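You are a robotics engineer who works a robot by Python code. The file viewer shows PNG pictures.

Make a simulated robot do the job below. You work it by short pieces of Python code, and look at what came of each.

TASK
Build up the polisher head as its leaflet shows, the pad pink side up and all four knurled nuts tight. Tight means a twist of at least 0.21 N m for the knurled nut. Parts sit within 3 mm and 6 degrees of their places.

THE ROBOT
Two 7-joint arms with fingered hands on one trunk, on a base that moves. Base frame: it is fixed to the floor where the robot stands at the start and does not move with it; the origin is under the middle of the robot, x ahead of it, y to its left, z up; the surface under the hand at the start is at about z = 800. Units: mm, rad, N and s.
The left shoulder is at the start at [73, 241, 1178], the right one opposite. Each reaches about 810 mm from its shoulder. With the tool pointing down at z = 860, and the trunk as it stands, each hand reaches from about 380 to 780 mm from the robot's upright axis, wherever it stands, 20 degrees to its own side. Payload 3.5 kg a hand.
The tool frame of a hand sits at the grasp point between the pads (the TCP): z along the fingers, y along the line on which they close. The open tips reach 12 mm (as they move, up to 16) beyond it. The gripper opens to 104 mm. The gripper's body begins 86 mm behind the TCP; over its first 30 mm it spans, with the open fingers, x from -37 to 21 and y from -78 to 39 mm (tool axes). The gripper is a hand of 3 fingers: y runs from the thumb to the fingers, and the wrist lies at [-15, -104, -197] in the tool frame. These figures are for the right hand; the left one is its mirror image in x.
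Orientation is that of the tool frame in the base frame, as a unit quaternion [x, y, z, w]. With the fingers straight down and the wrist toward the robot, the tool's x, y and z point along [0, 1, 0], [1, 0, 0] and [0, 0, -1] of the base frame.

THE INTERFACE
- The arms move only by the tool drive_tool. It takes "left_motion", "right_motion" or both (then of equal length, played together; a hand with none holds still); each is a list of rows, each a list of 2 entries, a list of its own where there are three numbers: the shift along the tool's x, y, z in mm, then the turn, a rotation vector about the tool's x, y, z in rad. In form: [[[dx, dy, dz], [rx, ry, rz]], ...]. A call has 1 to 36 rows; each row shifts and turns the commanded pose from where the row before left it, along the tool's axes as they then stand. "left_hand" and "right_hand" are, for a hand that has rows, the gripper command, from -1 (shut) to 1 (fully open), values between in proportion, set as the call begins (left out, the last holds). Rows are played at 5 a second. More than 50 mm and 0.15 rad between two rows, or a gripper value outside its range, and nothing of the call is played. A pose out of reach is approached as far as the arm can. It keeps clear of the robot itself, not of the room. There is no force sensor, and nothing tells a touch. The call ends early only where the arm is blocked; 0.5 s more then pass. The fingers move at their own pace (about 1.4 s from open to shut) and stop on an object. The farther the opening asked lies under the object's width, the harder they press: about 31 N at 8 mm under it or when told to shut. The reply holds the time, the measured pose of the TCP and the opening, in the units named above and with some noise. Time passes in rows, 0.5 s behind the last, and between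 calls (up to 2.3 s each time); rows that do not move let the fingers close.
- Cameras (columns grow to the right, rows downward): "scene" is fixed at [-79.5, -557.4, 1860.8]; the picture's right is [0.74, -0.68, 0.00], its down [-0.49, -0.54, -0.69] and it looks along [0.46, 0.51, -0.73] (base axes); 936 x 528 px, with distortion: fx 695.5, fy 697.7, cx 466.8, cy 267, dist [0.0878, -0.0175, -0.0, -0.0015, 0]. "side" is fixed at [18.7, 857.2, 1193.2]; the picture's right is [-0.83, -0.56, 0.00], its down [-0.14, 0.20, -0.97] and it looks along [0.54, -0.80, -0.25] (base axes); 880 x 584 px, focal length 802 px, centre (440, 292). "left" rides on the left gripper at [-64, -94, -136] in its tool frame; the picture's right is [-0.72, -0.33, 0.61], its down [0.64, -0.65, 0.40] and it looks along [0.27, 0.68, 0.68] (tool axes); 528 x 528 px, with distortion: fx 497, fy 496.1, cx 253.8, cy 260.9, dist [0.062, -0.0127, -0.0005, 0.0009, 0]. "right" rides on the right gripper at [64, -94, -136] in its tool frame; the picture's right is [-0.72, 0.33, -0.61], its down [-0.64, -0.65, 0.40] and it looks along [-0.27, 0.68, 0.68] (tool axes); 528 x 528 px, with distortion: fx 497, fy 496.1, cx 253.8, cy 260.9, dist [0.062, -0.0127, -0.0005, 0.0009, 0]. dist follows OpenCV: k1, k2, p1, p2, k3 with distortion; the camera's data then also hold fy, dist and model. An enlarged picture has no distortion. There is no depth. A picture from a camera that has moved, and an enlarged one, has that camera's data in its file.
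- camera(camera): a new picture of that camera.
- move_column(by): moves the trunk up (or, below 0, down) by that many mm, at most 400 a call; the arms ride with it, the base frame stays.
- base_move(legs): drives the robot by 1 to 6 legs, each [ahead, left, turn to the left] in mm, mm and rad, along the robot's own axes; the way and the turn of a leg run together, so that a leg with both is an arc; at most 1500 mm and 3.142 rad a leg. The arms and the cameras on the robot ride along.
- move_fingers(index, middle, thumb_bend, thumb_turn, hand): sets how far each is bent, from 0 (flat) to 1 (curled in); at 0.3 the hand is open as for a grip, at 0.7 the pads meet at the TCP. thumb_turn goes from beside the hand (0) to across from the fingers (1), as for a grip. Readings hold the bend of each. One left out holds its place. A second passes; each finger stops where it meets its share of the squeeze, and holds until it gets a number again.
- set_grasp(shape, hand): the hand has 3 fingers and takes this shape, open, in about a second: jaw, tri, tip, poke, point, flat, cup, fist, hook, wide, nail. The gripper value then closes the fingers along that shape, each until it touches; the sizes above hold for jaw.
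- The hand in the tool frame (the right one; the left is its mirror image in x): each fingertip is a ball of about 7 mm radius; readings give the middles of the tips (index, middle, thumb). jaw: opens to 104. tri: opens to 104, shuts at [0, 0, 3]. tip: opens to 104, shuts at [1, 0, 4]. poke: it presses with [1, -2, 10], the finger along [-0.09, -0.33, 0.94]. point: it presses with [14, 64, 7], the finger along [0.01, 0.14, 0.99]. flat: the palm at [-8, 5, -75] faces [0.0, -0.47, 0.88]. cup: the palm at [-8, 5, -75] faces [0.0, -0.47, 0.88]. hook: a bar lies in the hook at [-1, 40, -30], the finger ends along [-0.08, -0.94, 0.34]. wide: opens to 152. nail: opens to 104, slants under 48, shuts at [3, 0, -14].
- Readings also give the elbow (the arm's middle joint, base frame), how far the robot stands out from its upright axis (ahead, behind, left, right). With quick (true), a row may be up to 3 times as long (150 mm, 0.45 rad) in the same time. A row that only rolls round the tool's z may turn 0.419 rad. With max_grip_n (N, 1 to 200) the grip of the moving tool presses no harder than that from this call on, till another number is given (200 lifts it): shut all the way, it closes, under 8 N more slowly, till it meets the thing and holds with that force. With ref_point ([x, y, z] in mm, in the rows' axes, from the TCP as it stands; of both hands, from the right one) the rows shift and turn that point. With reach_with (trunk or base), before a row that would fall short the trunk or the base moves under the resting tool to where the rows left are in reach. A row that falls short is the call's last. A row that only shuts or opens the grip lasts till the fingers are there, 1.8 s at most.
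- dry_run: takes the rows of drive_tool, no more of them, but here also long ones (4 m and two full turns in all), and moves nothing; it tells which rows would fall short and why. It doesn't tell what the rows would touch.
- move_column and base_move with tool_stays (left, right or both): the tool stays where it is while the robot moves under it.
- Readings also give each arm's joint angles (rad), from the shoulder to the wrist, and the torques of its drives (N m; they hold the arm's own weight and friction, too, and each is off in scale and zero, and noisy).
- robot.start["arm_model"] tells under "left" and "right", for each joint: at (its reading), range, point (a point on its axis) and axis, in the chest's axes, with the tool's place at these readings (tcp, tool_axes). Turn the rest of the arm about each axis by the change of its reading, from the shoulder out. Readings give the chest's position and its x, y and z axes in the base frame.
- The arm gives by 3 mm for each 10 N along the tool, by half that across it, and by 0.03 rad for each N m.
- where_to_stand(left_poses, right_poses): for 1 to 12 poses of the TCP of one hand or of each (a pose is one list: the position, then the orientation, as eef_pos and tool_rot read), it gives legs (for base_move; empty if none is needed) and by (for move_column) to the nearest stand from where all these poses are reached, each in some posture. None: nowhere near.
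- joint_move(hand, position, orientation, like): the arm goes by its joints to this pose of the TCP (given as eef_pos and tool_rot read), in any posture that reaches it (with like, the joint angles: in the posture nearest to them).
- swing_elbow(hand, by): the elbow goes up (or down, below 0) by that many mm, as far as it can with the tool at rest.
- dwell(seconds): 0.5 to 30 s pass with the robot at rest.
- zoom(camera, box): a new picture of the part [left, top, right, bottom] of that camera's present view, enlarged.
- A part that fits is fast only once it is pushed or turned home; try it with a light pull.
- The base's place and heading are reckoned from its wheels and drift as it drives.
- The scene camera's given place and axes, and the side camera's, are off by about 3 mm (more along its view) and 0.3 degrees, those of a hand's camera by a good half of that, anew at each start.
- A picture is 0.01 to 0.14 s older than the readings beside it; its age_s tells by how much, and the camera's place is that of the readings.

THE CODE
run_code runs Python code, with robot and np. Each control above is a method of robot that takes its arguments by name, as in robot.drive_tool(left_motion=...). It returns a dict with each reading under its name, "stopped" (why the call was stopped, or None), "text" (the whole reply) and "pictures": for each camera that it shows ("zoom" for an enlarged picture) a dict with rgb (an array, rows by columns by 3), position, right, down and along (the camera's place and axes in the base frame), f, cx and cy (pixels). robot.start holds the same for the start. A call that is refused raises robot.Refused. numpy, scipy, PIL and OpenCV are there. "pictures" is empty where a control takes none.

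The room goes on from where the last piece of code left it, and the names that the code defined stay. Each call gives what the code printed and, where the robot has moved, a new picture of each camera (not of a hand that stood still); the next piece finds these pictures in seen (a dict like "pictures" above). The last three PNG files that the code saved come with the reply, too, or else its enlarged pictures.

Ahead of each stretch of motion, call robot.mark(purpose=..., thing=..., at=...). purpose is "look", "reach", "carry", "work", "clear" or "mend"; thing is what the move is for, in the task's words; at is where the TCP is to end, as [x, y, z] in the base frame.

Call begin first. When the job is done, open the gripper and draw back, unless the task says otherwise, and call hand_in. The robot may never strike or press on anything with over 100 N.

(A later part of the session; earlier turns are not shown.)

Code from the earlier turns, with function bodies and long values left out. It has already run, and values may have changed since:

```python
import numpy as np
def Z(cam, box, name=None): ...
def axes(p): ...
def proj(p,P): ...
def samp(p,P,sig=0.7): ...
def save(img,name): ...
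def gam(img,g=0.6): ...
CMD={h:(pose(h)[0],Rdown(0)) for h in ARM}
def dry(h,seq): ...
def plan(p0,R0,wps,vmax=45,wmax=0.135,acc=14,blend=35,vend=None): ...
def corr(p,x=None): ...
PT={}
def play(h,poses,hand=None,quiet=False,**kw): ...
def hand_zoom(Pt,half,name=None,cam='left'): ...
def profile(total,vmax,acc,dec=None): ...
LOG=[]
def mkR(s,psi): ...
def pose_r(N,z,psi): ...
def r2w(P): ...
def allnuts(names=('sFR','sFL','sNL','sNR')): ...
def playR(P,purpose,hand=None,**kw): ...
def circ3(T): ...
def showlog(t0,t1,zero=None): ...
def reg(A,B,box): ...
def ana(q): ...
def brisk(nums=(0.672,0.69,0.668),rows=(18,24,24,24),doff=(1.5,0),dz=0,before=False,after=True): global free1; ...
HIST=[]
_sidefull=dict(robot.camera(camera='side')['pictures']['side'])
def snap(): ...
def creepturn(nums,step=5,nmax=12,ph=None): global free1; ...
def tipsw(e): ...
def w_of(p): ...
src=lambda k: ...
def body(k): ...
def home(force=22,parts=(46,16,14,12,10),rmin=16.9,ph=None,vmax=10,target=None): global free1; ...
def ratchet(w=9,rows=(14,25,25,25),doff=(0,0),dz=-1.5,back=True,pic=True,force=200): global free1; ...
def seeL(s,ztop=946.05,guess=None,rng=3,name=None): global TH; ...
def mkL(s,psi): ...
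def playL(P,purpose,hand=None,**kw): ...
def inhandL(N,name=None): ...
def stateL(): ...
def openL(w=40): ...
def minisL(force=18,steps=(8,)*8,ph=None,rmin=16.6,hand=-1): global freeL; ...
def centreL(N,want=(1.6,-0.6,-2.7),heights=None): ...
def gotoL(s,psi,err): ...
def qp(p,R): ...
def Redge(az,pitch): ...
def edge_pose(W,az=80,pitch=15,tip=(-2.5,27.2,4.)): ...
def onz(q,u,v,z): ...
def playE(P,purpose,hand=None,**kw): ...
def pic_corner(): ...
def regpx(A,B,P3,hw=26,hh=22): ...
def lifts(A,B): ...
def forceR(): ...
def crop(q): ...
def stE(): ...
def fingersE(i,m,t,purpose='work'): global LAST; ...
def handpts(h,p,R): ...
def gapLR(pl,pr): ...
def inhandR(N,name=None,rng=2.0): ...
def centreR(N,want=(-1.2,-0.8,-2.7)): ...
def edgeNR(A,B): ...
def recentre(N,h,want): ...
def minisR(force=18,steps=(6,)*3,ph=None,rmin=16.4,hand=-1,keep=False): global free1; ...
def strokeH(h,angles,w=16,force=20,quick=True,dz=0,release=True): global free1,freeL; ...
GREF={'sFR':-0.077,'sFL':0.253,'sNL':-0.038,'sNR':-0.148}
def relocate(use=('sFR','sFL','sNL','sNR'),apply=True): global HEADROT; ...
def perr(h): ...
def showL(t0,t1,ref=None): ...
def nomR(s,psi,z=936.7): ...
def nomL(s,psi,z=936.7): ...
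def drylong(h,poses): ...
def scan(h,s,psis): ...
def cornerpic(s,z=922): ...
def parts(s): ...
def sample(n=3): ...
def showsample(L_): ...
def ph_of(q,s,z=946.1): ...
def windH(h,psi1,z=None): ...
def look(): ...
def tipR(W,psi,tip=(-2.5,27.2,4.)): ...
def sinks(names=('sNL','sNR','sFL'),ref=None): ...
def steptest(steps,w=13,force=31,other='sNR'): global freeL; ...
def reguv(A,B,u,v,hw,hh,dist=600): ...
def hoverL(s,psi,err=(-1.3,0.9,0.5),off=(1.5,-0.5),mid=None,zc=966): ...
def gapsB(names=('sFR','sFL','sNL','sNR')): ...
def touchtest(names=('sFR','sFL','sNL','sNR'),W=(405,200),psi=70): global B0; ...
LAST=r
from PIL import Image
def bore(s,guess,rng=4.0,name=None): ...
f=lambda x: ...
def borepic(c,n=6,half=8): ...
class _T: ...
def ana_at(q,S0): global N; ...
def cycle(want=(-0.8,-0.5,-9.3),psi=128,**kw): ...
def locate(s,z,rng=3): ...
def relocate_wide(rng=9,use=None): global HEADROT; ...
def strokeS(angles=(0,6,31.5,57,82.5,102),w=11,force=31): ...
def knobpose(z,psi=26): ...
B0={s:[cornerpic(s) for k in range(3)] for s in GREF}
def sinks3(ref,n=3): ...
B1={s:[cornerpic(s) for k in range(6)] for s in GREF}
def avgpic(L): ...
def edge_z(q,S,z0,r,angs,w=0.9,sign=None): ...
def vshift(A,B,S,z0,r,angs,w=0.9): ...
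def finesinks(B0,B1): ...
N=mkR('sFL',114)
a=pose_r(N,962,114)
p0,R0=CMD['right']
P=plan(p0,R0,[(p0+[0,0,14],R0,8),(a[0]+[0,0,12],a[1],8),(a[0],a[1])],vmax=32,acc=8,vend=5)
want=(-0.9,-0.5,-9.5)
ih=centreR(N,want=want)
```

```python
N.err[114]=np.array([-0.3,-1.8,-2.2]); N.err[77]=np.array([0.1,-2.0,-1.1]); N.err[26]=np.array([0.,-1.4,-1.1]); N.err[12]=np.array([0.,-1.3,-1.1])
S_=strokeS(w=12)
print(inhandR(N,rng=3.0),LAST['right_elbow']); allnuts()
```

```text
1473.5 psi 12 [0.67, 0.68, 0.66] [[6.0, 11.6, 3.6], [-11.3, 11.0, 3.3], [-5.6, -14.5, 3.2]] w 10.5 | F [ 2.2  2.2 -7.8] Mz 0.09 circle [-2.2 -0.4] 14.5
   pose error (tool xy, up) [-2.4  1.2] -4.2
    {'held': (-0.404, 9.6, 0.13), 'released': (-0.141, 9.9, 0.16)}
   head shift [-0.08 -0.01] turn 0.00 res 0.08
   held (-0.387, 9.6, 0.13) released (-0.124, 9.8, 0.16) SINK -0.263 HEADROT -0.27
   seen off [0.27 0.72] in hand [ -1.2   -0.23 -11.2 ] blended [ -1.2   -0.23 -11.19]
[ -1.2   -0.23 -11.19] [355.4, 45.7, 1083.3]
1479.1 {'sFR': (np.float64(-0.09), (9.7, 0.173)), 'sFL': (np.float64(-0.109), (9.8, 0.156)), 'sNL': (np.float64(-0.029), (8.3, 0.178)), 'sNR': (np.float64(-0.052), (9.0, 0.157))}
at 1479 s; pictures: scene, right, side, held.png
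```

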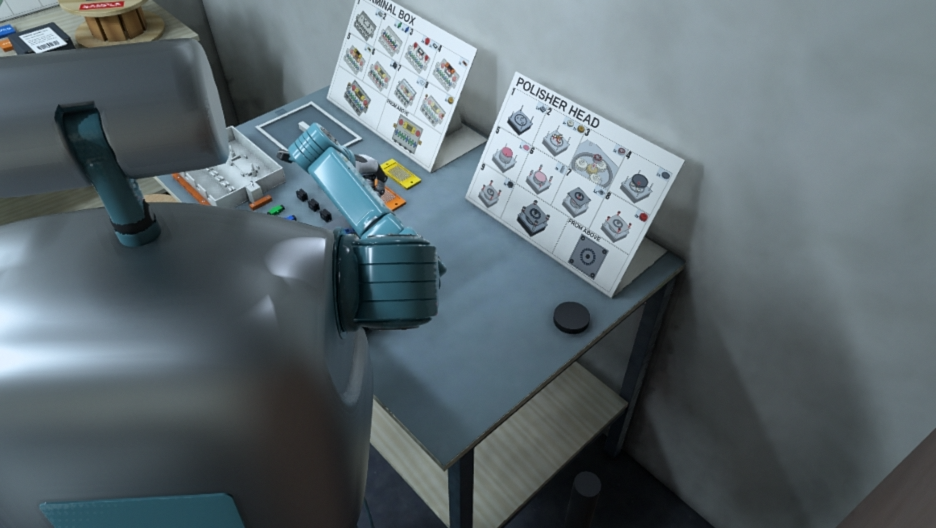

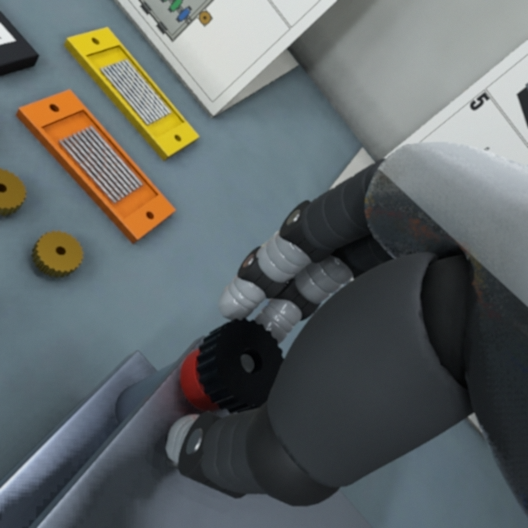

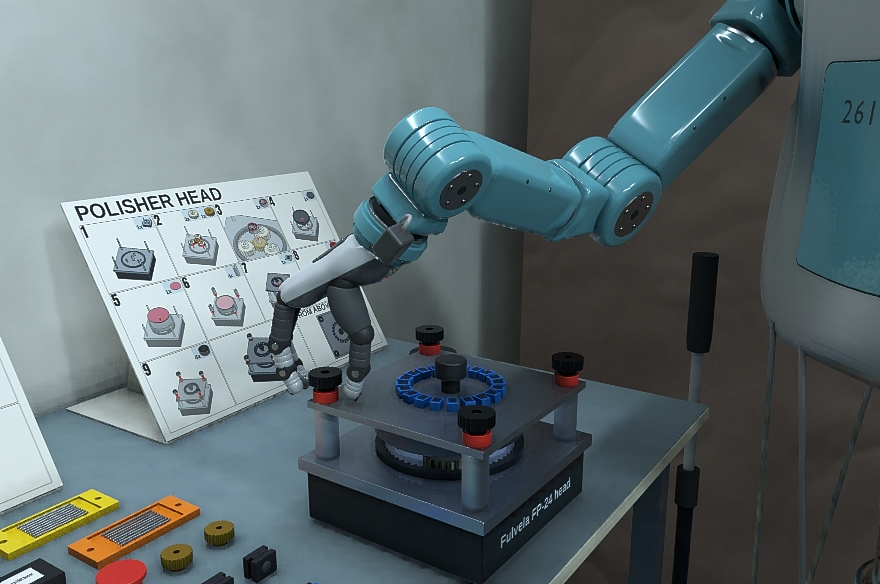

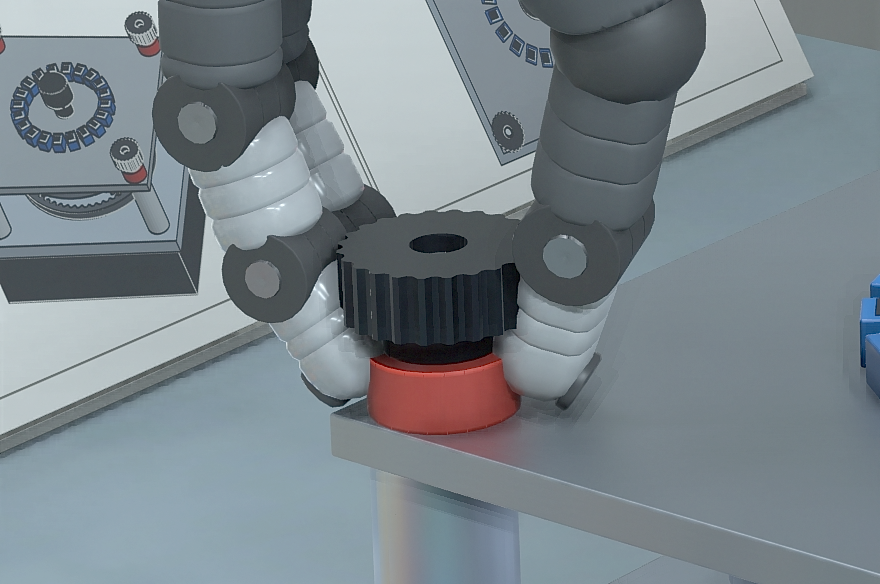

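```python
NFL=N
N=mkR('sFR',122); N.off=np.array([-.8,-.5]); N.err={122:np.array([-0.5,-1.2,-1.6])}; N.z=962
a=pose_r(N,962,122); p0,R0=CMD['right']
P=plan(p0,R0,[(np.r_[p0[:2],972],R0,10),(a[0]+[0,0,10],a[1],8),(a[0],a[1])],vmax=32,acc=8,vend=5)
print(len(P),dry('right',P)['text'][:100])
r=playR(P,'reach',quiet=True)
want=(-0.8,-0.5,-9.5)
ih=centreR(N,want=want); print(ih,perr('right'))
recentre(N,'right',want); print(LAST['right_elbow'],LAST['right_joint angles'])
print(dry('right',[pose_r(N,N.z,p) for p in (100,75,50,30,20)])['text'][:100])
```

```text
20 every row is in reach
right fingertips at the last pose, as now bent (base frame): [[458.0, 218.0, 9
   seen off [-0.26 -0.21] in hand [ 0.22 -0.57 15.25] blended [ 0.17 -0.5  15.36]
   err [ 0.32 -0.68 -2.19]
   seen off [ 0.07 -0.19] in hand [-1.12  0.01 -9.16] blended [-1.16  0.06 -9.07]
[-1.16  0.06 -9.07] [-0.1 -1.4 -0.4]
   seen off [ 0.05 -0.2 ] in hand [-1.1   0.01 -9.16] blended [-1.14  0.07 -9.06]
   err {122: [0.3, -1.3, -1.8]}
[454.3, -147.8, 1111.0] [0.613, 0.78, -0.574, 1.641, 1.388, -1.276, -0.838]
every row is in reach
right fingertips at the last pose, as now bent (base frame): [[499.0, 215.0, 9
at 1485 s; pictures: scene, right, side, 6203_zoom.png, 6207_zoom.png, 6209_zoom.png
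```

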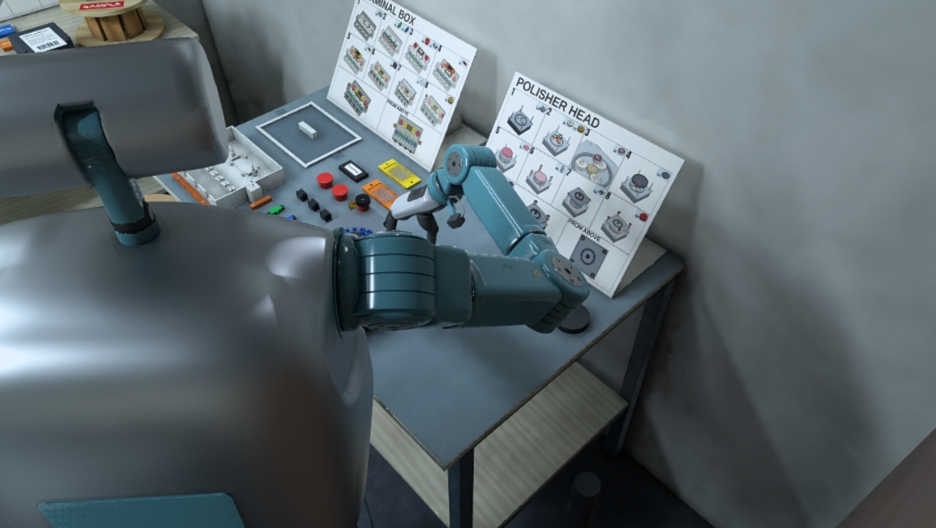

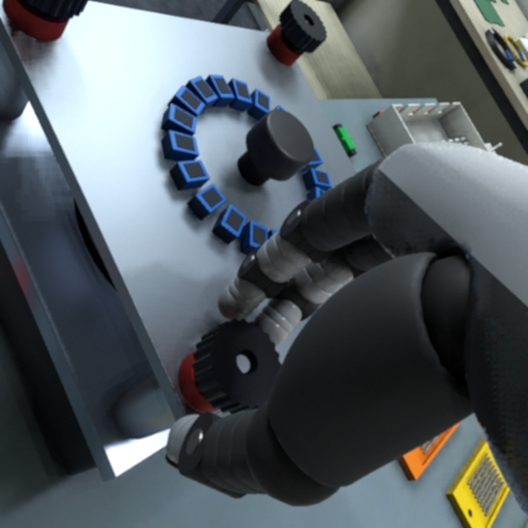

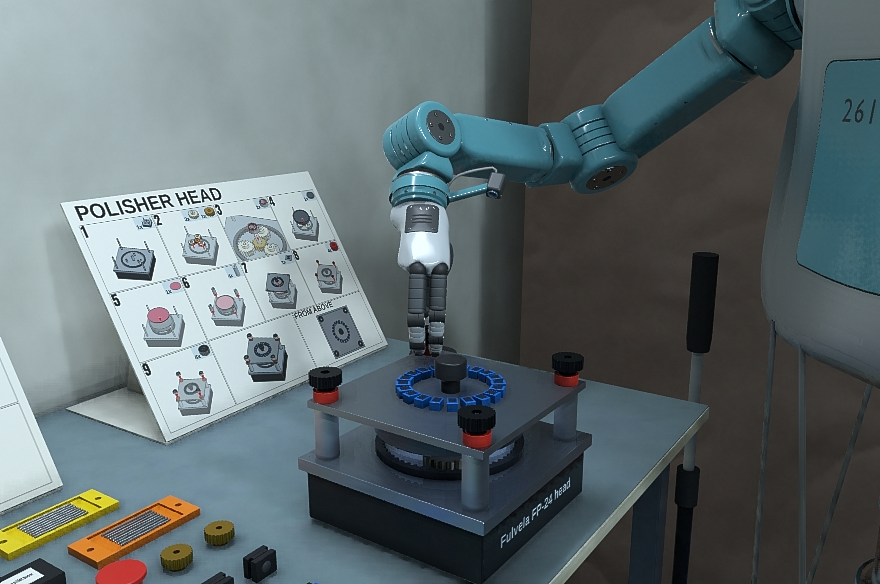

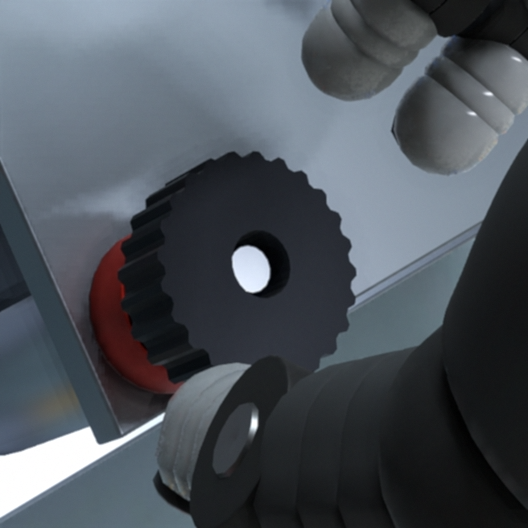

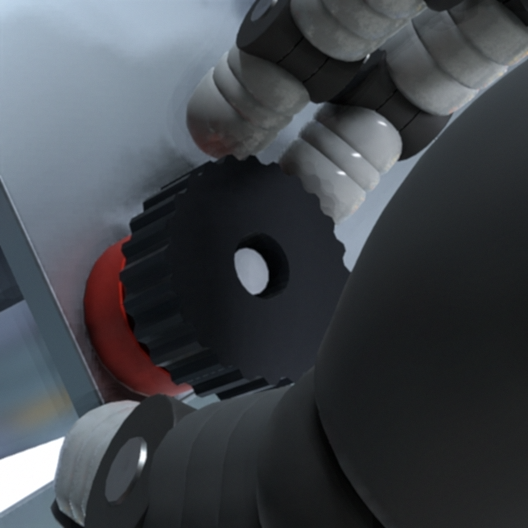

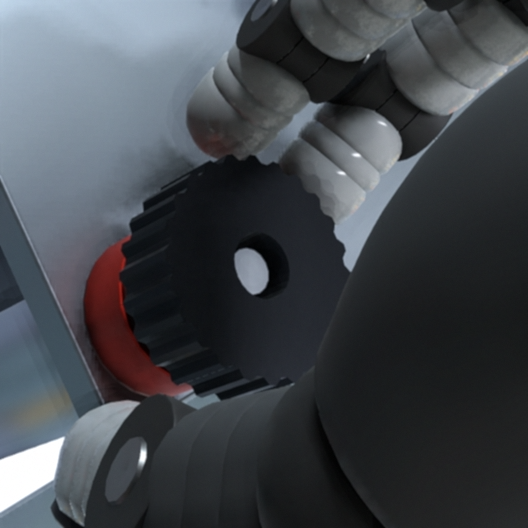

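```python
N.err[70]=np.array([-0.3,-1.6,-1.1]); N.err[20]=np.array([-0.6,-1.5,-1.2])
S_=strokeS(w=12)
print(inhandR(N,rng=3.0),LAST['right_elbow']); allnuts()
```

```text
1486.8 psi 20 [0.63, 0.63, 0.65] [[6.7, 14.8, 5.1], [-12.1, 15.6, 5.0], [0.9, -14.1, 2.5]] w 11.9 | F [-3.7 -1.  -7.7] Mz 0.18 circle [-3.3  1.8] 16.4
   pose error (tool xy, up) [0.3 0.6] -2.5
    {'held': (-0.145, 9.8, 0.01), 'released': (0.139, 9.2, 0.01)}
   head shift [ 1.39 -0.35] turn 1.37 res 0.08
   held (-0.256, 7.9, 0.15) released (-0.094, 6.9, 0.16) SINK -0.162 HEADROT 1.09
   seen off [1.88 1.43] in hand [-1.02  4.18 -8.72] blended [-0.71  3.73 -9.43]
[-0.71  3.73 -9.43] [357.5, -104.2, 1027.1]
1488.1 {'sFR': (np.float64(-0.094), (6.9, 0.161)), 'sFL': (np.float64(-0.128), (11.4, 0.156)), 'sNL': (np.float64(-0.031), (9.9, 0.162)), 'sNR': (np.float64(-0.062), (10.4, 0.166))}
at 1488 s; pictures: scene, right, side, held.png
```

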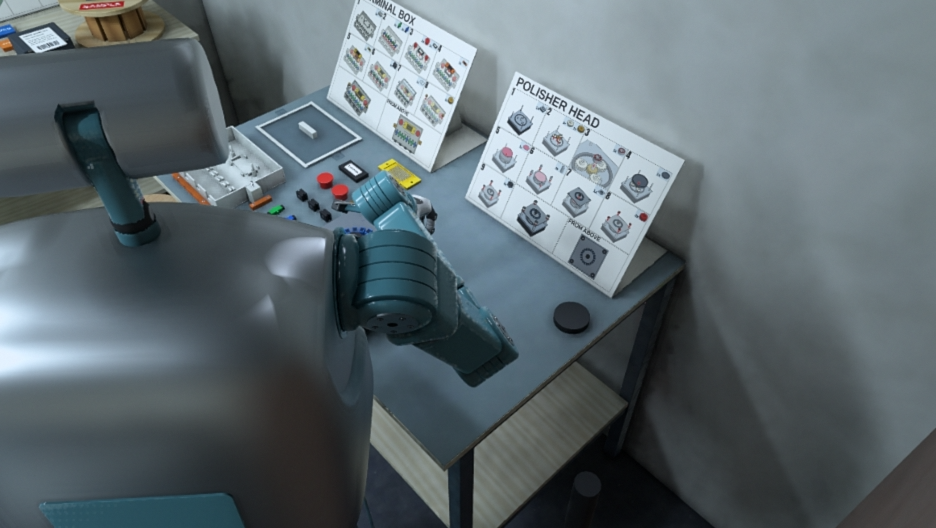

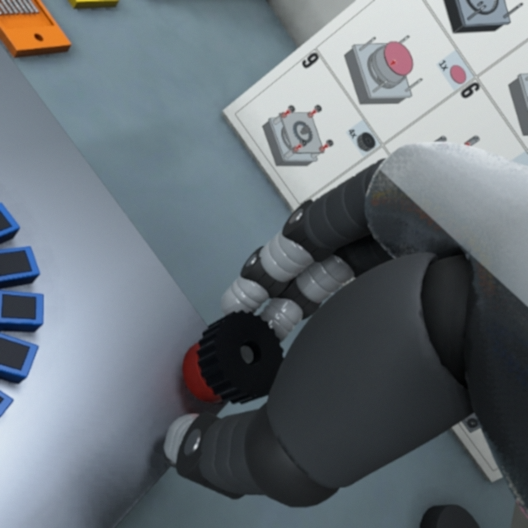

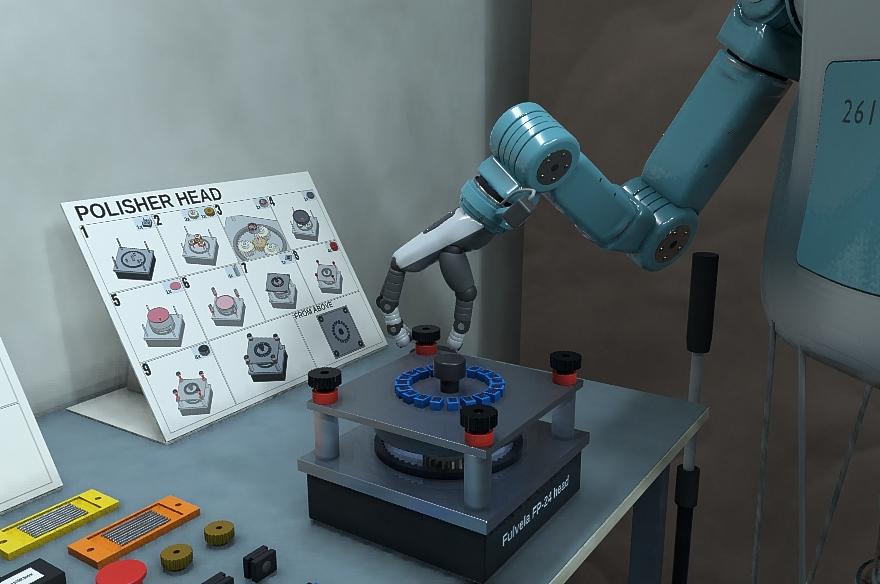

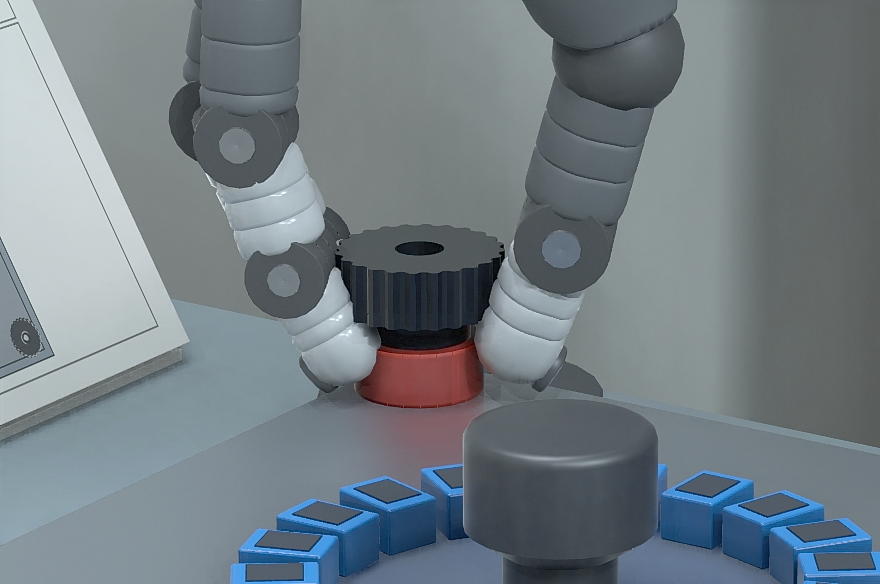

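```python
print(type(LOG),len(LOG),type(LOG[-1]))
L=LOG[-1]
print(L.keys() if isinstance(L,dict) else [type(x) for x in L])
```

```text
<class 'list'> 402 <class 'dict'>
dict_keys(['stopped', 'clock', 'left_eef_pos', 'left_tool_rot', 'left_gripper_width', 'left_shape', 'left_bend', 'left_fingertips', 'left_joint angles', 'left_joint torques', 'left_elbow', 'right_eef_pos', 'right_tool_rot', 'right_gripper_width', 'right_shape', 'right_bend', 'right_fingertips', 'right_joint angles', 'right_joint torques', 'right_elbow', "right joints allow a turn about the tool's z of", 'trunk travel left (down, up)', 'robot x, y, heading', 'stands out', 'chest position', 'chest axes', 'cmd', 'hand'])
at 1488 s; pictures: none, as the robot has not moved
```

```python
for L in LOG:
    if L['clock']>1300 and L['right_gripper_width']<20:
        c_,r_=circ3(L['right_fingertips']); cm=L['cmd']; 
        try:
            p,R=cm; d=np.array(L['right_eef_pos'])-p; pe=np.r_[(R.T@d)[:2],d[2]].round(1)
        except Exception: pe=None
        print(L['clock'],L['right_fingertips'],L['right_gripper_width'],c_,r_,pe,L['right_elbow'][2])
def stack(h):
    s=h[0]; out=[]
    Sr=ana_at(h[2]['released'],PT[s]); Sh=ana_at(h[2]['held'],Sr)
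    A,B=h[2]['released'],h[2]['held']; v=A['position'][:2]-Sr[:2]; a0=np.degrees(np.arctan2(v[1],v[0])); near=a0+np.arange(-25,26,1.5)
    lat=(Sh-Sr)[:2]@np.array([-v[1],v[0]])/np.linalg.norm(v)
    return round(float(lat),2),[vshift(A,B,Sr,z,r,an,w)[0] for z,r,an,w in ((946.05,4.35,near+180,.9),(946.05,14,near,1.2),(936.05,14,near,1.2),(930.1,12,near,1.),(920.2,12,near,1.))]
for h in HIST:
    if isinstance(h[2],dict) and 'held' in h[2] and 'released' in h[2] and h[1]>1300:
        try: print(h[0],h[1],stack(h))
        except Exception as e: print(h[0],h[1],e)
```

```text
1305.9 [[6.5, 14.0, 4.4], [-10.1, 14.7, 4.3], [0.0, -14.5, 2.9]] 13.3 [-2.4  1. ] 15.7 [-1.3 -1.   0.3] 1159.3
1311.5 [[5.8, 15.4, 4.1], [-10.7, 15.1, 3.7], [-3.1, -18.0, 2.7]] 15.9 [-2.2 -0.4] 17.7 [-2.5 -0.1 -2.4] 1123.2
1317.4 [[5.0, 13.7, 4.6], [-11.5, 13.3, 4.9], [-3.1, -16.7, 4.0]] 8.1 [-2.9 -0.5] 16.2 [-2.2 -0.6 -2.6] 1111.1
1322.7 [[6.2, 13.3, 4.1], [-11.0, 14.8, 3.9], [1.1, -16.8, 2.6]] 13.4 [-3.7 -0.5] 17.0 [ 1.6 -2.   2.4] 1105.3
1327.9 [[6.8, 12.0, 4.7], [-13.1, 12.6, 4.5], [-5.4, -14.6, 2.8]] 7.2 [-3.5  0.6] 15.3 [-0.3 -2.4 -3.3] 1103.8
1414.3 [[6.5, 13.8, 5.3], [-12.1, 13.2, 4.3], [-0.7, -16.5, 3.5]] 10.9 [-2.4 -0.1] 16.5 [ 0.1 -1.9 -2.8] 1118.6
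1419.7 [[6.7, 12.3, 4.3], [-10.8, 14.2, 5.0], [1.0, -15.0, 4.4]] 8.7 [-3.5  0.2] 15.8 [ 1.8  0.3 -0.6] 1080.2
1425.4 [[7.0, 14.3, 4.7], [-11.8, 15.4, 5.5], [0.5, -12.7, 3.6]] 10.2 [-3.1  2.5] 15.6 [ 1.4 -0.2 -2.7] 1050.9
1433.9 [[6.8, 11.1, 4.5], [-11.1, 10.3, 3.2], [-5.2, -14.6, 2.8]] 10.0 [-1.6 -0.6] 14.4 [-3.3  0.4 -4.2] 1076.0
1439.3 [[7.2, 11.8, 5.5], [-11.3, 9.2, 4.1], [-11.9, -7.7, 0.7]] 4.8 [-0.6  0.4] 13.9 [-4.5  4.5  3.7] 1081.6
1446.5 [[6.3, 5.2, 2.6], [-9.7, 15.0, 5.2], [-1.4, -0.6, -2.5]] 8.8 [-2.5  8.8] 9.5 [11.9 -1.4 -4.1] 1080.0
1447.9 [[6.8, 11.6, 4.5], [-10.4, 11.6, 4.1], [-0.1, -14.6, 2.4]] 11.2 [-1.8 -0.1] 14.6 [-0.5  1.3 -0.8] 1084.7
1456.8 [[6.5, 11.9, 3.7], [-12.4, 13.8, 4.4], [0.7, -15.1, 4.2]] 7.9 [-4.2  0.1] 16.0 [ 0.7 -0.9 -0.4] 1048.5
1462.2 [[7.1, 2.9, 0.4], [-12.8, 18.2, 6.1], [-8.4, -12.3, 2.0]] 8.7 [-8.5  3.3] 15.6 [ 7.5 -4.2  0.7] 1052.8
1473.5 [[6.0, 11.6, 3.6], [-11.3, 11.0, 3.3], [-5.6, -14.5, 3.2]] 10.5 [-2.2 -0.4] 14.5 [-2.4  1.2 -4.2] 1080.7
1486.8 [[6.7, 14.8, 5.1], [-12.1, 15.6, 5.0], [0.9, -14.1, 2.5]] 11.9 [-3.3  1.8] 16.4 [ 0.3  0.6 -2.5] 1023.7
sNR 1312.9 (-4.62, [-0.158, -0.165, -0.152, -0.146, -0.035])
sNR 1318.7 (0.07, [-0.161, -0.16, -0.158, -0.155, -0.009])
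sNR 1324.2 (0.01, [-0.148, -0.148, -0.146, -0.133, -0.022])
sNR 1329.2 (0.0, [-0.191, -0.272, -0.202, -0.149, 0.002])
sNL 1340.2 (-0.0, [-0.098, -0.088, -0.096, -0.011, -0.01])
sNL 1345.2 (0.01, [-0.098, -0.102, -0.067, -0.021, -0.005])
sFR 1415.7 (-0.01, [-0.176, -0.175, -0.176, -0.154, -0.013])
sFR 1421.0 (0.1, [-0.183, -0.182, -0.182, -0.164, -0.012])
sFR 1426.7 (-0.02, [-0.181, -0.176, -0.177, -0.023, -0.001])
sFL 1433.9 (0.01, [-0.149, -0.318, 0.152, -0.152, -0.013])
sFL 1439.3 (0.03, [-0.137, -0.139, -0.014, -0.164, -0.031])
sFL 1448.9 (0.05, [-0.301, -0.003, -0.46, -0.353, -0.004])
sNL 1456.8 (-0.01, [-0.154, -0.161, -0.159, -0.152, -0.012])
sNL 1463.5 (-0.02, [-0.266, -0.414, 0.101, 0.121, -0.021])
sFL 1479.1 (0.01, [-0.301, -0.296, -0.295, -0.169, -0.024])
sFR 1488.1 (-0.0, [-0.178, -0.176, -0.169, -0.144, -0.004])
at 1488 s; pictures: none, as the robot has not moved
```

```python
def sbs(h):
    A,B=h[2]['released'],h[2]['held']; Sr=ana_at(A,PT[h[0]]); u,v=np.round(proj(A,np.r_[Sr[:2],934])).astype(int); out=[]
    for q in (A,B):
        im=gam(q['rgb'],.55)[v-95:v+105,u-45:u+45]; out.append(np.array(Image.fromarray(im.astype(np.uint8)).resize((270,600),Image.BICUBIC)))
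    return np.concatenate(out+[np.zeros((600,12,3),np.uint8)],1)
hs=[h for h in HIST if isinstance(h[2],dict) and 'held' in h[2] and 'released' in h[2] and h[1] in (1479.1,1488.1,1426.7,1329.2)]
print([(h[0],h[1]) for h in hs])
Image.fromarray(np.concatenate([sbs(h) for h in hs[:2]],1)).save('a.png'); Image.fromarray(np.concatenate([sbs(h) for h in hs[2:]],1)).save('b.png')
```

```text
[('sNR', 1329.2), ('sFR', 1426.7), ('sFL', 1479.1), ('sFR', 1488.1)]
at 1488 s; pictures: a.png, b.png
```

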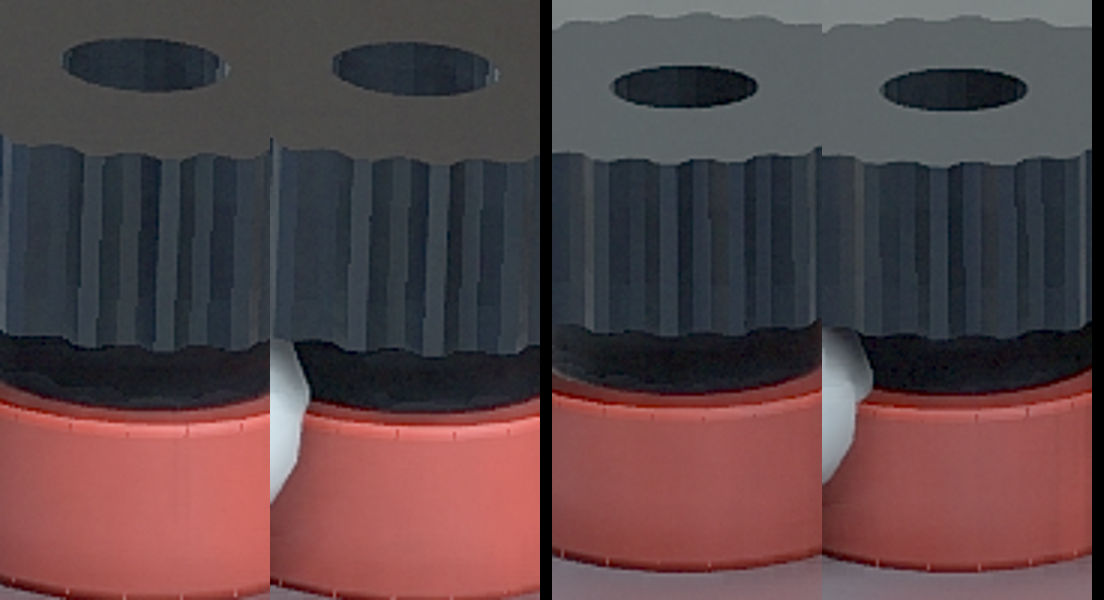

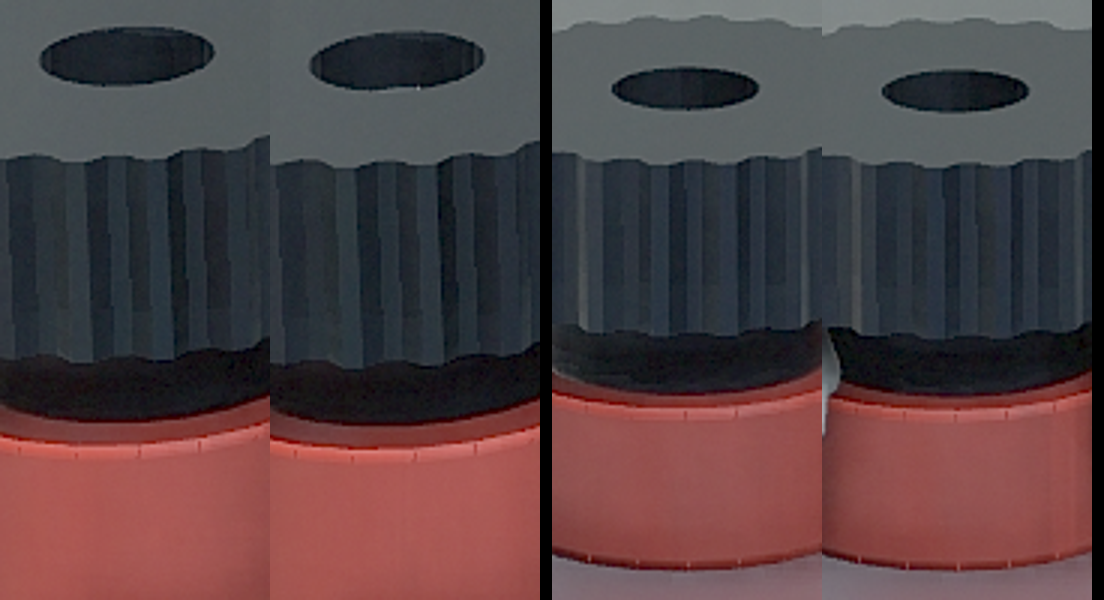

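```python
def coledge(q,S,z,r,side,frac=0.8,hw=3.5):
    """mean row of a circular edge over many columns, by the 50 % crossing; returns per-column rows less the model"""
    v=q['position'][:2]-S[:2]; a0=np.arctan2(v[1],v[0])+(0 if side=='near' else np.pi); th=a0+np.linspace(-np.arcsin(frac),np.arcsin(frac),200)
    uv=proj(q,np.stack([S[0]+r*np.cos(th),S[1]+r*np.sin(th),np.full(len(th),z)],-1)); o=np.argsort(uv[:,0]); uv=uv[o]
    G=q['rgb'].astype('f4').mean(2); out={}
    for u in range(int(np.ceil(uv[0,0])),int(uv[-1,0])):
        v0=np.interp(u,uv[:,0],uv[:,1]); a=int(round(v0-hw)); col=G[a-3:a+int(2*hw)+4,u]
        d=np.abs(np.diff(col)); j=3+int(d[3:-3].argmax()); lo,hi=col[j-2],col[j+3]
        if abs(hi-lo)<4: continue
        t=np.clip((col[j-1:j+3]-hi)/(lo-hi),0,1).sum(); out[u]=a-3+j-1.5+t
    return out
def meansink(A,B,S):
    k=((np.r_[S[:2],946]-A['position'])@A['along'])/A['f']; k=k/abs((proj(A,np.r_[S[:2],945.])-proj(A,np.r_[S[:2],946.]))[1]*k); R=[]
    for z,r,side,fr,hw in ((946.05,4.35,'far',.8,2.5),(946.05,4.35,'near',.8,2.5),(946.05,14.1,'near',.55,3.5),(946.05,14.1,'far',.5,3.5)):
        a,b=coledge(A,S,z,r,side,fr,hw),coledge(B,S,z,r,side,fr,hw); d=np.array([b[u]-a[u] for u in a if u in b])
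        if len(d)<10: R.append((np.nan,0)); continue
        m=np.median(d); d=d[abs(d-m)<1.6]; R.append((round(float(-d.mean()*k),3),len(d)))
    w=np.array([x[1] for x in R]); return round(float(np.nansum([x[0]*x[1] for x in R])/w.sum()),3),R
for h in HIST:
    if isinstance(h[2],dict) and 'held' in h[2] and 'released' in h[2] and h[1]>1300:
        A,B=h[2]['released'],h[2]['held']; S=ana_at(A,PT[h[0]] if h[1]>1400 else PT[h[0]]-np.r_[4,0,0][:len(PT[h[0]])]); print(h[0],h[1],*meansink(A,B,S))
PT_knob={s:ana_at(B0[s][0],PT[s]) for s in B0}
for s in B0: print('knob',s,*meansink(avgpic(B0[s]),avgpic(B1[s]),PT_knob[s]))
```

```text
sNR 1312.9 -0.14 [(-0.145, 44), (-0.147, 44), (-0.146, 95), (-0.128, 89)]
sNR 1318.7 -0.144 [(-0.142, 44), (-0.145, 44), (-0.153, 95), (-0.135, 89)]
sNR 1324.2 -0.113 [(-0.107, 44), (-0.104, 44), (-0.125, 95), (-0.107, 88)]
sNR 1329.2 -0.24 [(-0.236, 44), (-0.246, 44), (-0.248, 95), (-0.23, 89)]
sNL 1340.2 -0.065 [(-0.08, 52), (-0.041, 53), (-0.071, 119), (-0.061, 60)]
sNL 1345.2 -0.075 [(-0.067, 53), (-0.057, 53), (-0.087, 115), (-0.076, 69)]
sFR 1415.7 -0.16 [(-0.15, 39), (-0.156, 39), (-0.167, 89), (-0.158, 79)]
sFR 1421.0 -0.183 [(-0.18, 39), (-0.184, 39), (-0.186, 87), (-0.182, 79)]
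sFR 1426.7 -0.172 [(-0.172, 39), (-0.172, 39), (-0.171, 89), (-0.173, 78)]
sFL 1433.9 -0.102 [(-0.126, 46), (-0.122, 47), (-0.172, 46), (-0.001, 53)]
sFL 1439.3 -0.116 [(-0.106, 47), (-0.095, 47), (-0.101, 84), (-0.159, 61)]
sFL 1448.9 -0.247 [(-0.266, 45), (-0.229, 37), (-0.165, 26), (-0.301, 36)]
sNL 1456.8 -0.185 [(-0.181, 52), (-0.179, 52), (-0.189, 119), (-0.186, 92)]
sNL 1463.5 -0.161 [(-0.236, 52), (-0.261, 42), (0.01, 24), (-0.048, 36)]
sFL 1479.1 -0.262 [(-0.269, 46), (-0.228, 47), (-0.278, 103), (-0.258, 89)]
sFR 1488.1 -0.163 [(-0.161, 39), (-0.157, 39), (-0.17, 89), (-0.159, 79)]
knob sFR -0.148 [(-0.153, 39), (-0.161, 39), (-0.145, 89), (-0.143, 79)]
knob sFL -0.156 [(-0.159, 46), (-0.151, 46), (-0.165, 106), (-0.148, 91)]
knob sNL -0.183 [(-0.185, 52), (-0.158, 47), (-0.197, 118), (-0.175, 73)]
knob sNR -0.173 [(-0.171, 44), (-0.176, 44), (-0.178, 95), (-0.168, 89)]
at 1488 s; pictures: none, as the robot has not moved
```

```python
want=(-0.2,-0.5,-9.6)
N.off=np.array(want[:2]); N.z=946.05+want[2]
for top in (175,168,160):
    t=dry('right',[pose_r(N,N.z,p) for p in list(np.linspace(30,top,8))+list(np.linspace(top,top-102,6))])['text']; print(top,t[:200].replace('\n',' | '))
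print(LAST['right_joint angles'],[j['range'] for j in robot.start['arm_model']['right']['joints']] if 'joints' in robot.start['arm_model']['right'] else robot.start['arm_model']['right'].keys())
```

```text
175 every row is in reach | right fingertips at the last pose, as now bent (base frame): [[482.0, 229.0, 933.0], [499.0, 224.0, 933.0], [472.0, 175.0, 934.0]]
168 every row is in reach | right fingertips at the last pose, as now bent (base frame): [[486.0, 229.0, 933.0], [502.0, 222.0, 933.0], [469.0, 176.0, 934.0]]
160 every row is in reach | right fingertips at the last pose, as now bent (base frame): [[490.0, 228.0, 933.0], [504.0, 219.0, 933.0], [466.0, 178.0, 934.0]]
[0.361, 0.393, -0.469, 2.023, -0.056, -1.747, 0.984] dict_keys(['at', 'range', 'point', 'axis', 'slides', 'tcp', 'tool_axes'])
at 1488 s; pictures: scene, side
```

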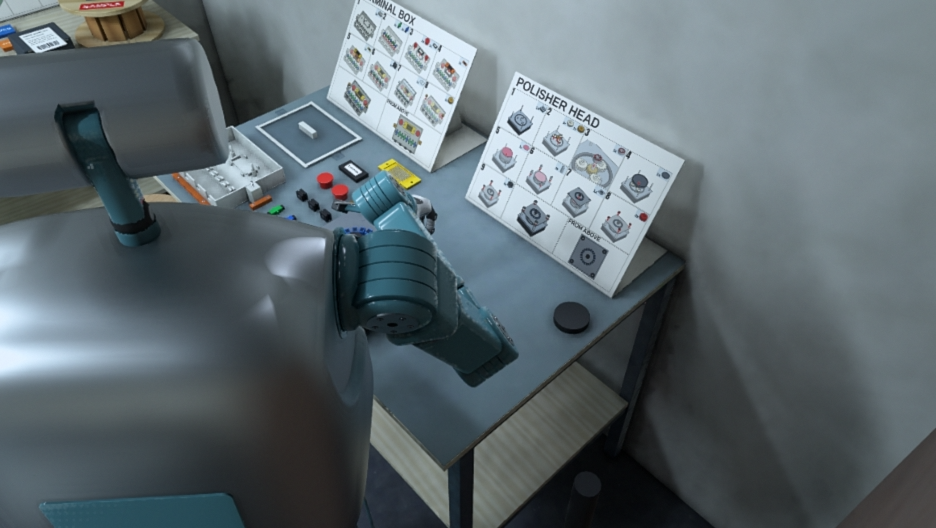

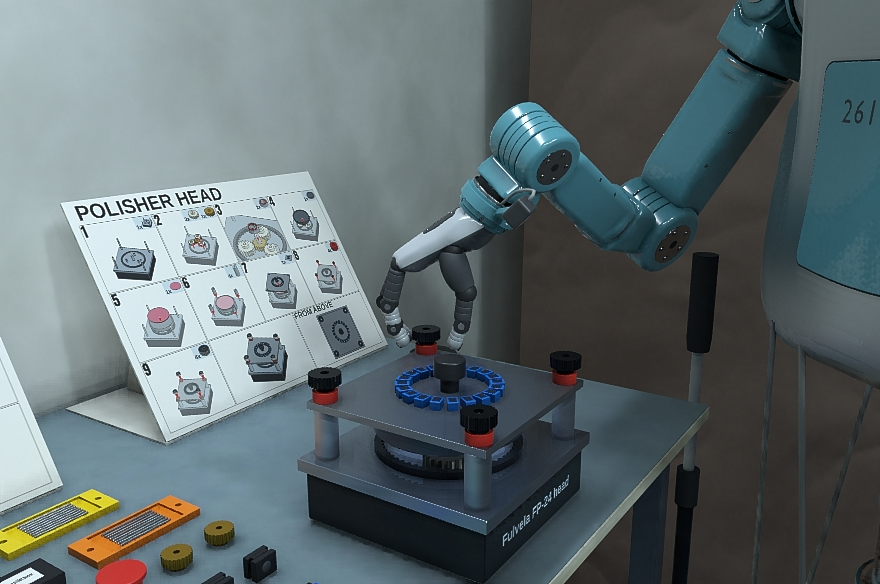

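```python
N.err[170]=N.err[122].copy()
# first rows also take up the 4 mm that the nut moved
P=[pose_r(N,N.z,20+x) for x in profile(150,22,7)]
playR(P,'work',quiet=True,quick=True); N.psi=170
print(perr('right')); recentre(N,'right',want); print(LAST['right_elbow'],LAST['right_joint angles'])
```

```text
[ 0.1 -0.8 -1. ]
   seen off [-0.44  0.05] in hand [  0.08  -1.8  -10.17] blended [  0.15  -1.9  -10.34]
   err {122: [0.3, -1.3, -1.8], 70: [-0.3, -1.6, -1.1], 20: [-0.6, -1.5, -1.2], 170: [-1.0, -0.8, -2.5]}
[463.3, -54.5, 1136.2] [0.923, 0.581, -0.761, 1.18, 1.541, -1.744, -1.689]
at 1490 s; pictures: scene, right, side, 6252_zoom.png
```

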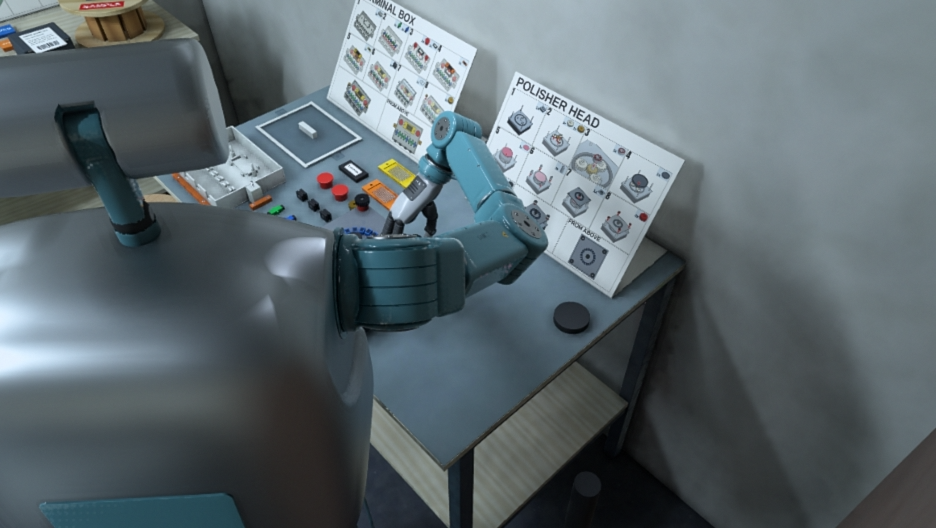

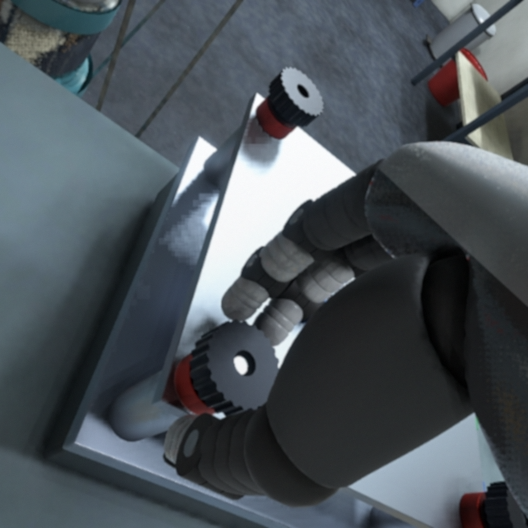

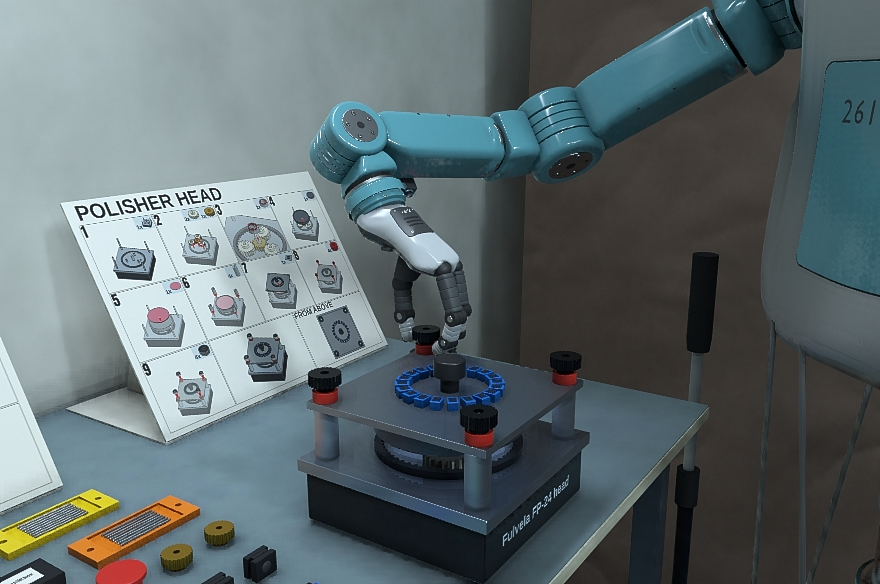

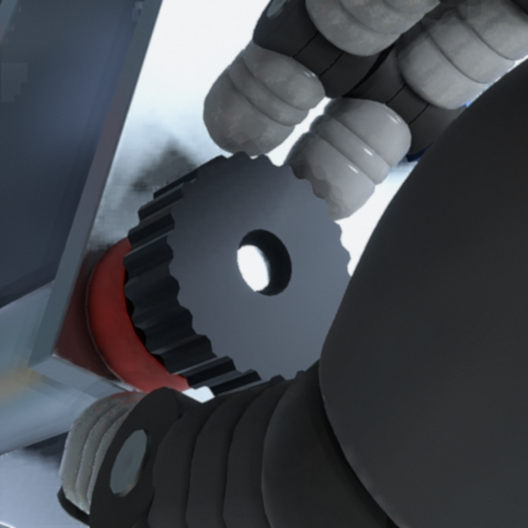

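```python
def report(S_):
    A,B=S_['released'],S_['held']; print('   mean sink',*meansink(A,B,ana_at(A,PT[N.name])))
S_=strokeS(angles=(0,6,31.5,57,82.5,105),w=11); report(S_)
print(inhandR(N,rng=3.0),LAST['right_elbow']); allnuts()
```

```text
1492.1 psi 65 [0.7, 0.65, 0.66] [[6.1, 9.3, 2.8], [-12.2, 12.9, 4.2], [-5.7, -11.9, 1.9]] w 10.3 | F [ -6.    5.5 -11.5] Mz 0.22 circle [-4.9  1.6] 13.5
   pose error (tool xy, up) [ 0.9 -3.3] -4.5
    {'held': (-0.35, 6.9, 0.1), 'released': (-0.115, 14.2, 0.16)}
   head shift [-0.02 -0.01] turn 0.01 res 0.09
   held (-0.347, 6.9, 0.1) released (-0.113, 14.2, 0.16) SINK -0.234 HEADROT 1.10
   mean sink -0.182 [(-0.243, 38), (-0.25, 36), (-0.01, 36), (-0.21, 51)]
   seen off [-0.13 -0.89] in hand [ -0.61  -0.23 -10.6 ] blended [ -0.73  -0.05 -10.32]
[ -0.73  -0.05 -10.32] [407.1, -169.3, 1064.4]
1494.0 {'sFR': (np.float64(-0.11), (14.2, 0.162)), 'sFL': (np.float64(-0.119), (11.7, 0.161)), 'sNL': (np.float64(-0.045), (9.9, 0.165)), 'sNR': (np.float64(-0.081), (10.4, 0.179))}
at 1494 s; pictures: scene, right, side, held.png
```

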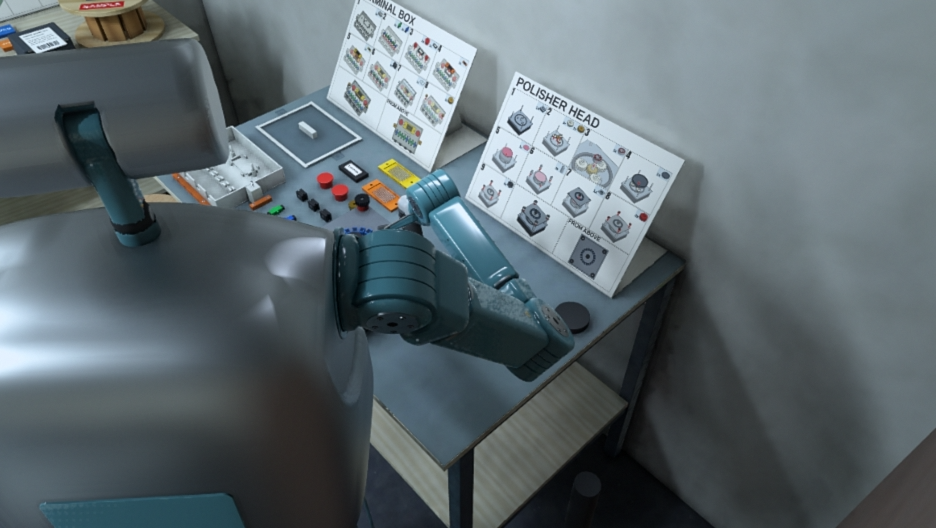

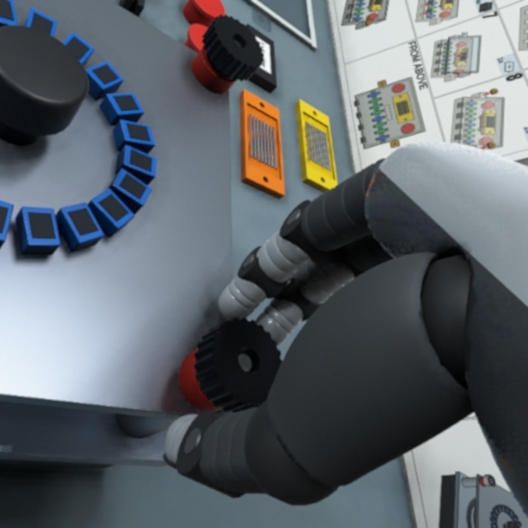

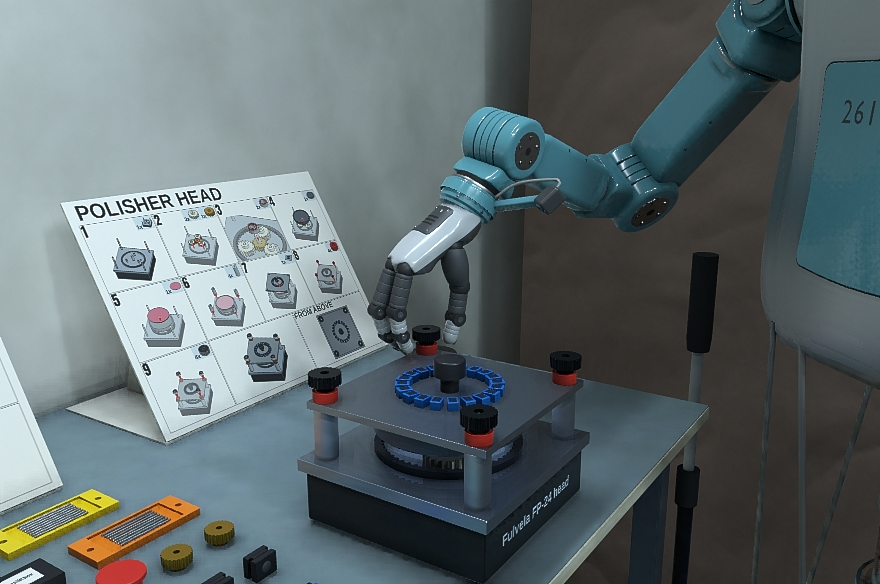

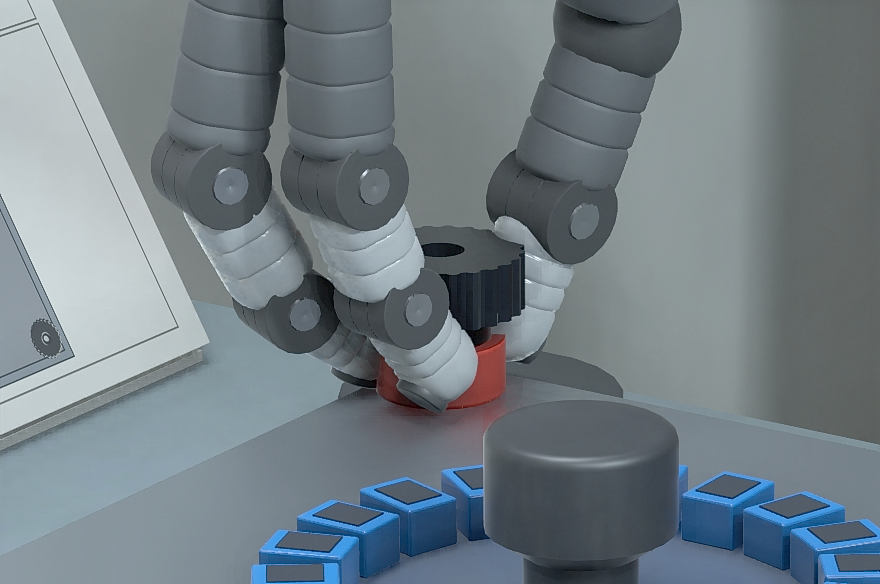

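```python
NFR=N
p0,R0=CMD['right']; a=knobpose(972); b=knobpose(961.8)
P=plan(p0,R0,[(np.r_[p0[:2],975],R0,10),(a[0],a[1],6),(b[0],b[1])],vmax=28,acc=8,vend=4)
d=dry('right',P)['text']; assert 'short' not in d,d
robot.mark(purpose='look',thing='knurled nut',at=r2w(b[0]).tolist()); play('right',P,quiet=True)
def dithered(s,n=6):
    q_=corr(_sidefull); x=(np.r_[PT[s][:2],936]-q_['position'])@axes(q_).T; u=round(_sidefull['cx']+_sidefull['f']*x[0]/x[2]); v=round(_sidefull['cy']+_sidefull['f']*x[1]/x[2])
    return [corr(Z('side',[u-73.33+k/n/6,v-48.67+k/n/6,u+73.33+k/n/6,v+48.67+k/n/6],None)) for k in range(n)]
allnuts(); D0={s:dithered(s) for s in GREF}
p0,R0=CMD['right']
play('right',[(p0+[0,0,-1.7],R0),(p0+[0,0,-2.5],R0)],quiet=True)
D1={s:dithered(s) for s in GREF}; print(perr('right')); allnuts()
for s in GREF:
    S=ana_at(D0[s][0],PT[s]); v=[meansink(a,b,S)[0] for a,b in zip(D0[s],D1[s])]; print(s,np.mean(v).round(3),v)
```

```text
1496.8 {'sFR': (np.float64(-0.111), (14.1, 0.169)), 'sFL': (np.float64(-0.122), (11.7, 0.166)), 'sNL': (np.float64(-0.045), (9.9, 0.159)), 'sNR': (np.float64(-0.069), (10.5, 0.169))}
[-0.2  0.3  0.3]
1497.5 {'sFR': (np.float64(-0.344), (14.1, 0.161)), 'sFL': (np.float64(-0.313), (11.7, 0.163)), 'sNL': (np.float64(-0.23), (9.9, 0.16)), 'sNR': (np.float64(-0.262), (10.6, 0.167))}
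sFR -0.23 [-0.232, -0.23, -0.23, -0.228, -0.229, -0.229]
sFL -0.187 [-0.181, -0.192, -0.19, -0.189, -0.189, -0.18]
sNL -0.168 [-0.165, -0.175, -0.173, -0.163, -0.164, -0.166]
sNR -0.187 [-0.186, -0.182, -0.184, -0.189, -0.189, -0.189]
at 1497 s; pictures: scene, right, side, 6365_zoom.png, 6367_zoom.png, 6369_zoom.png
```

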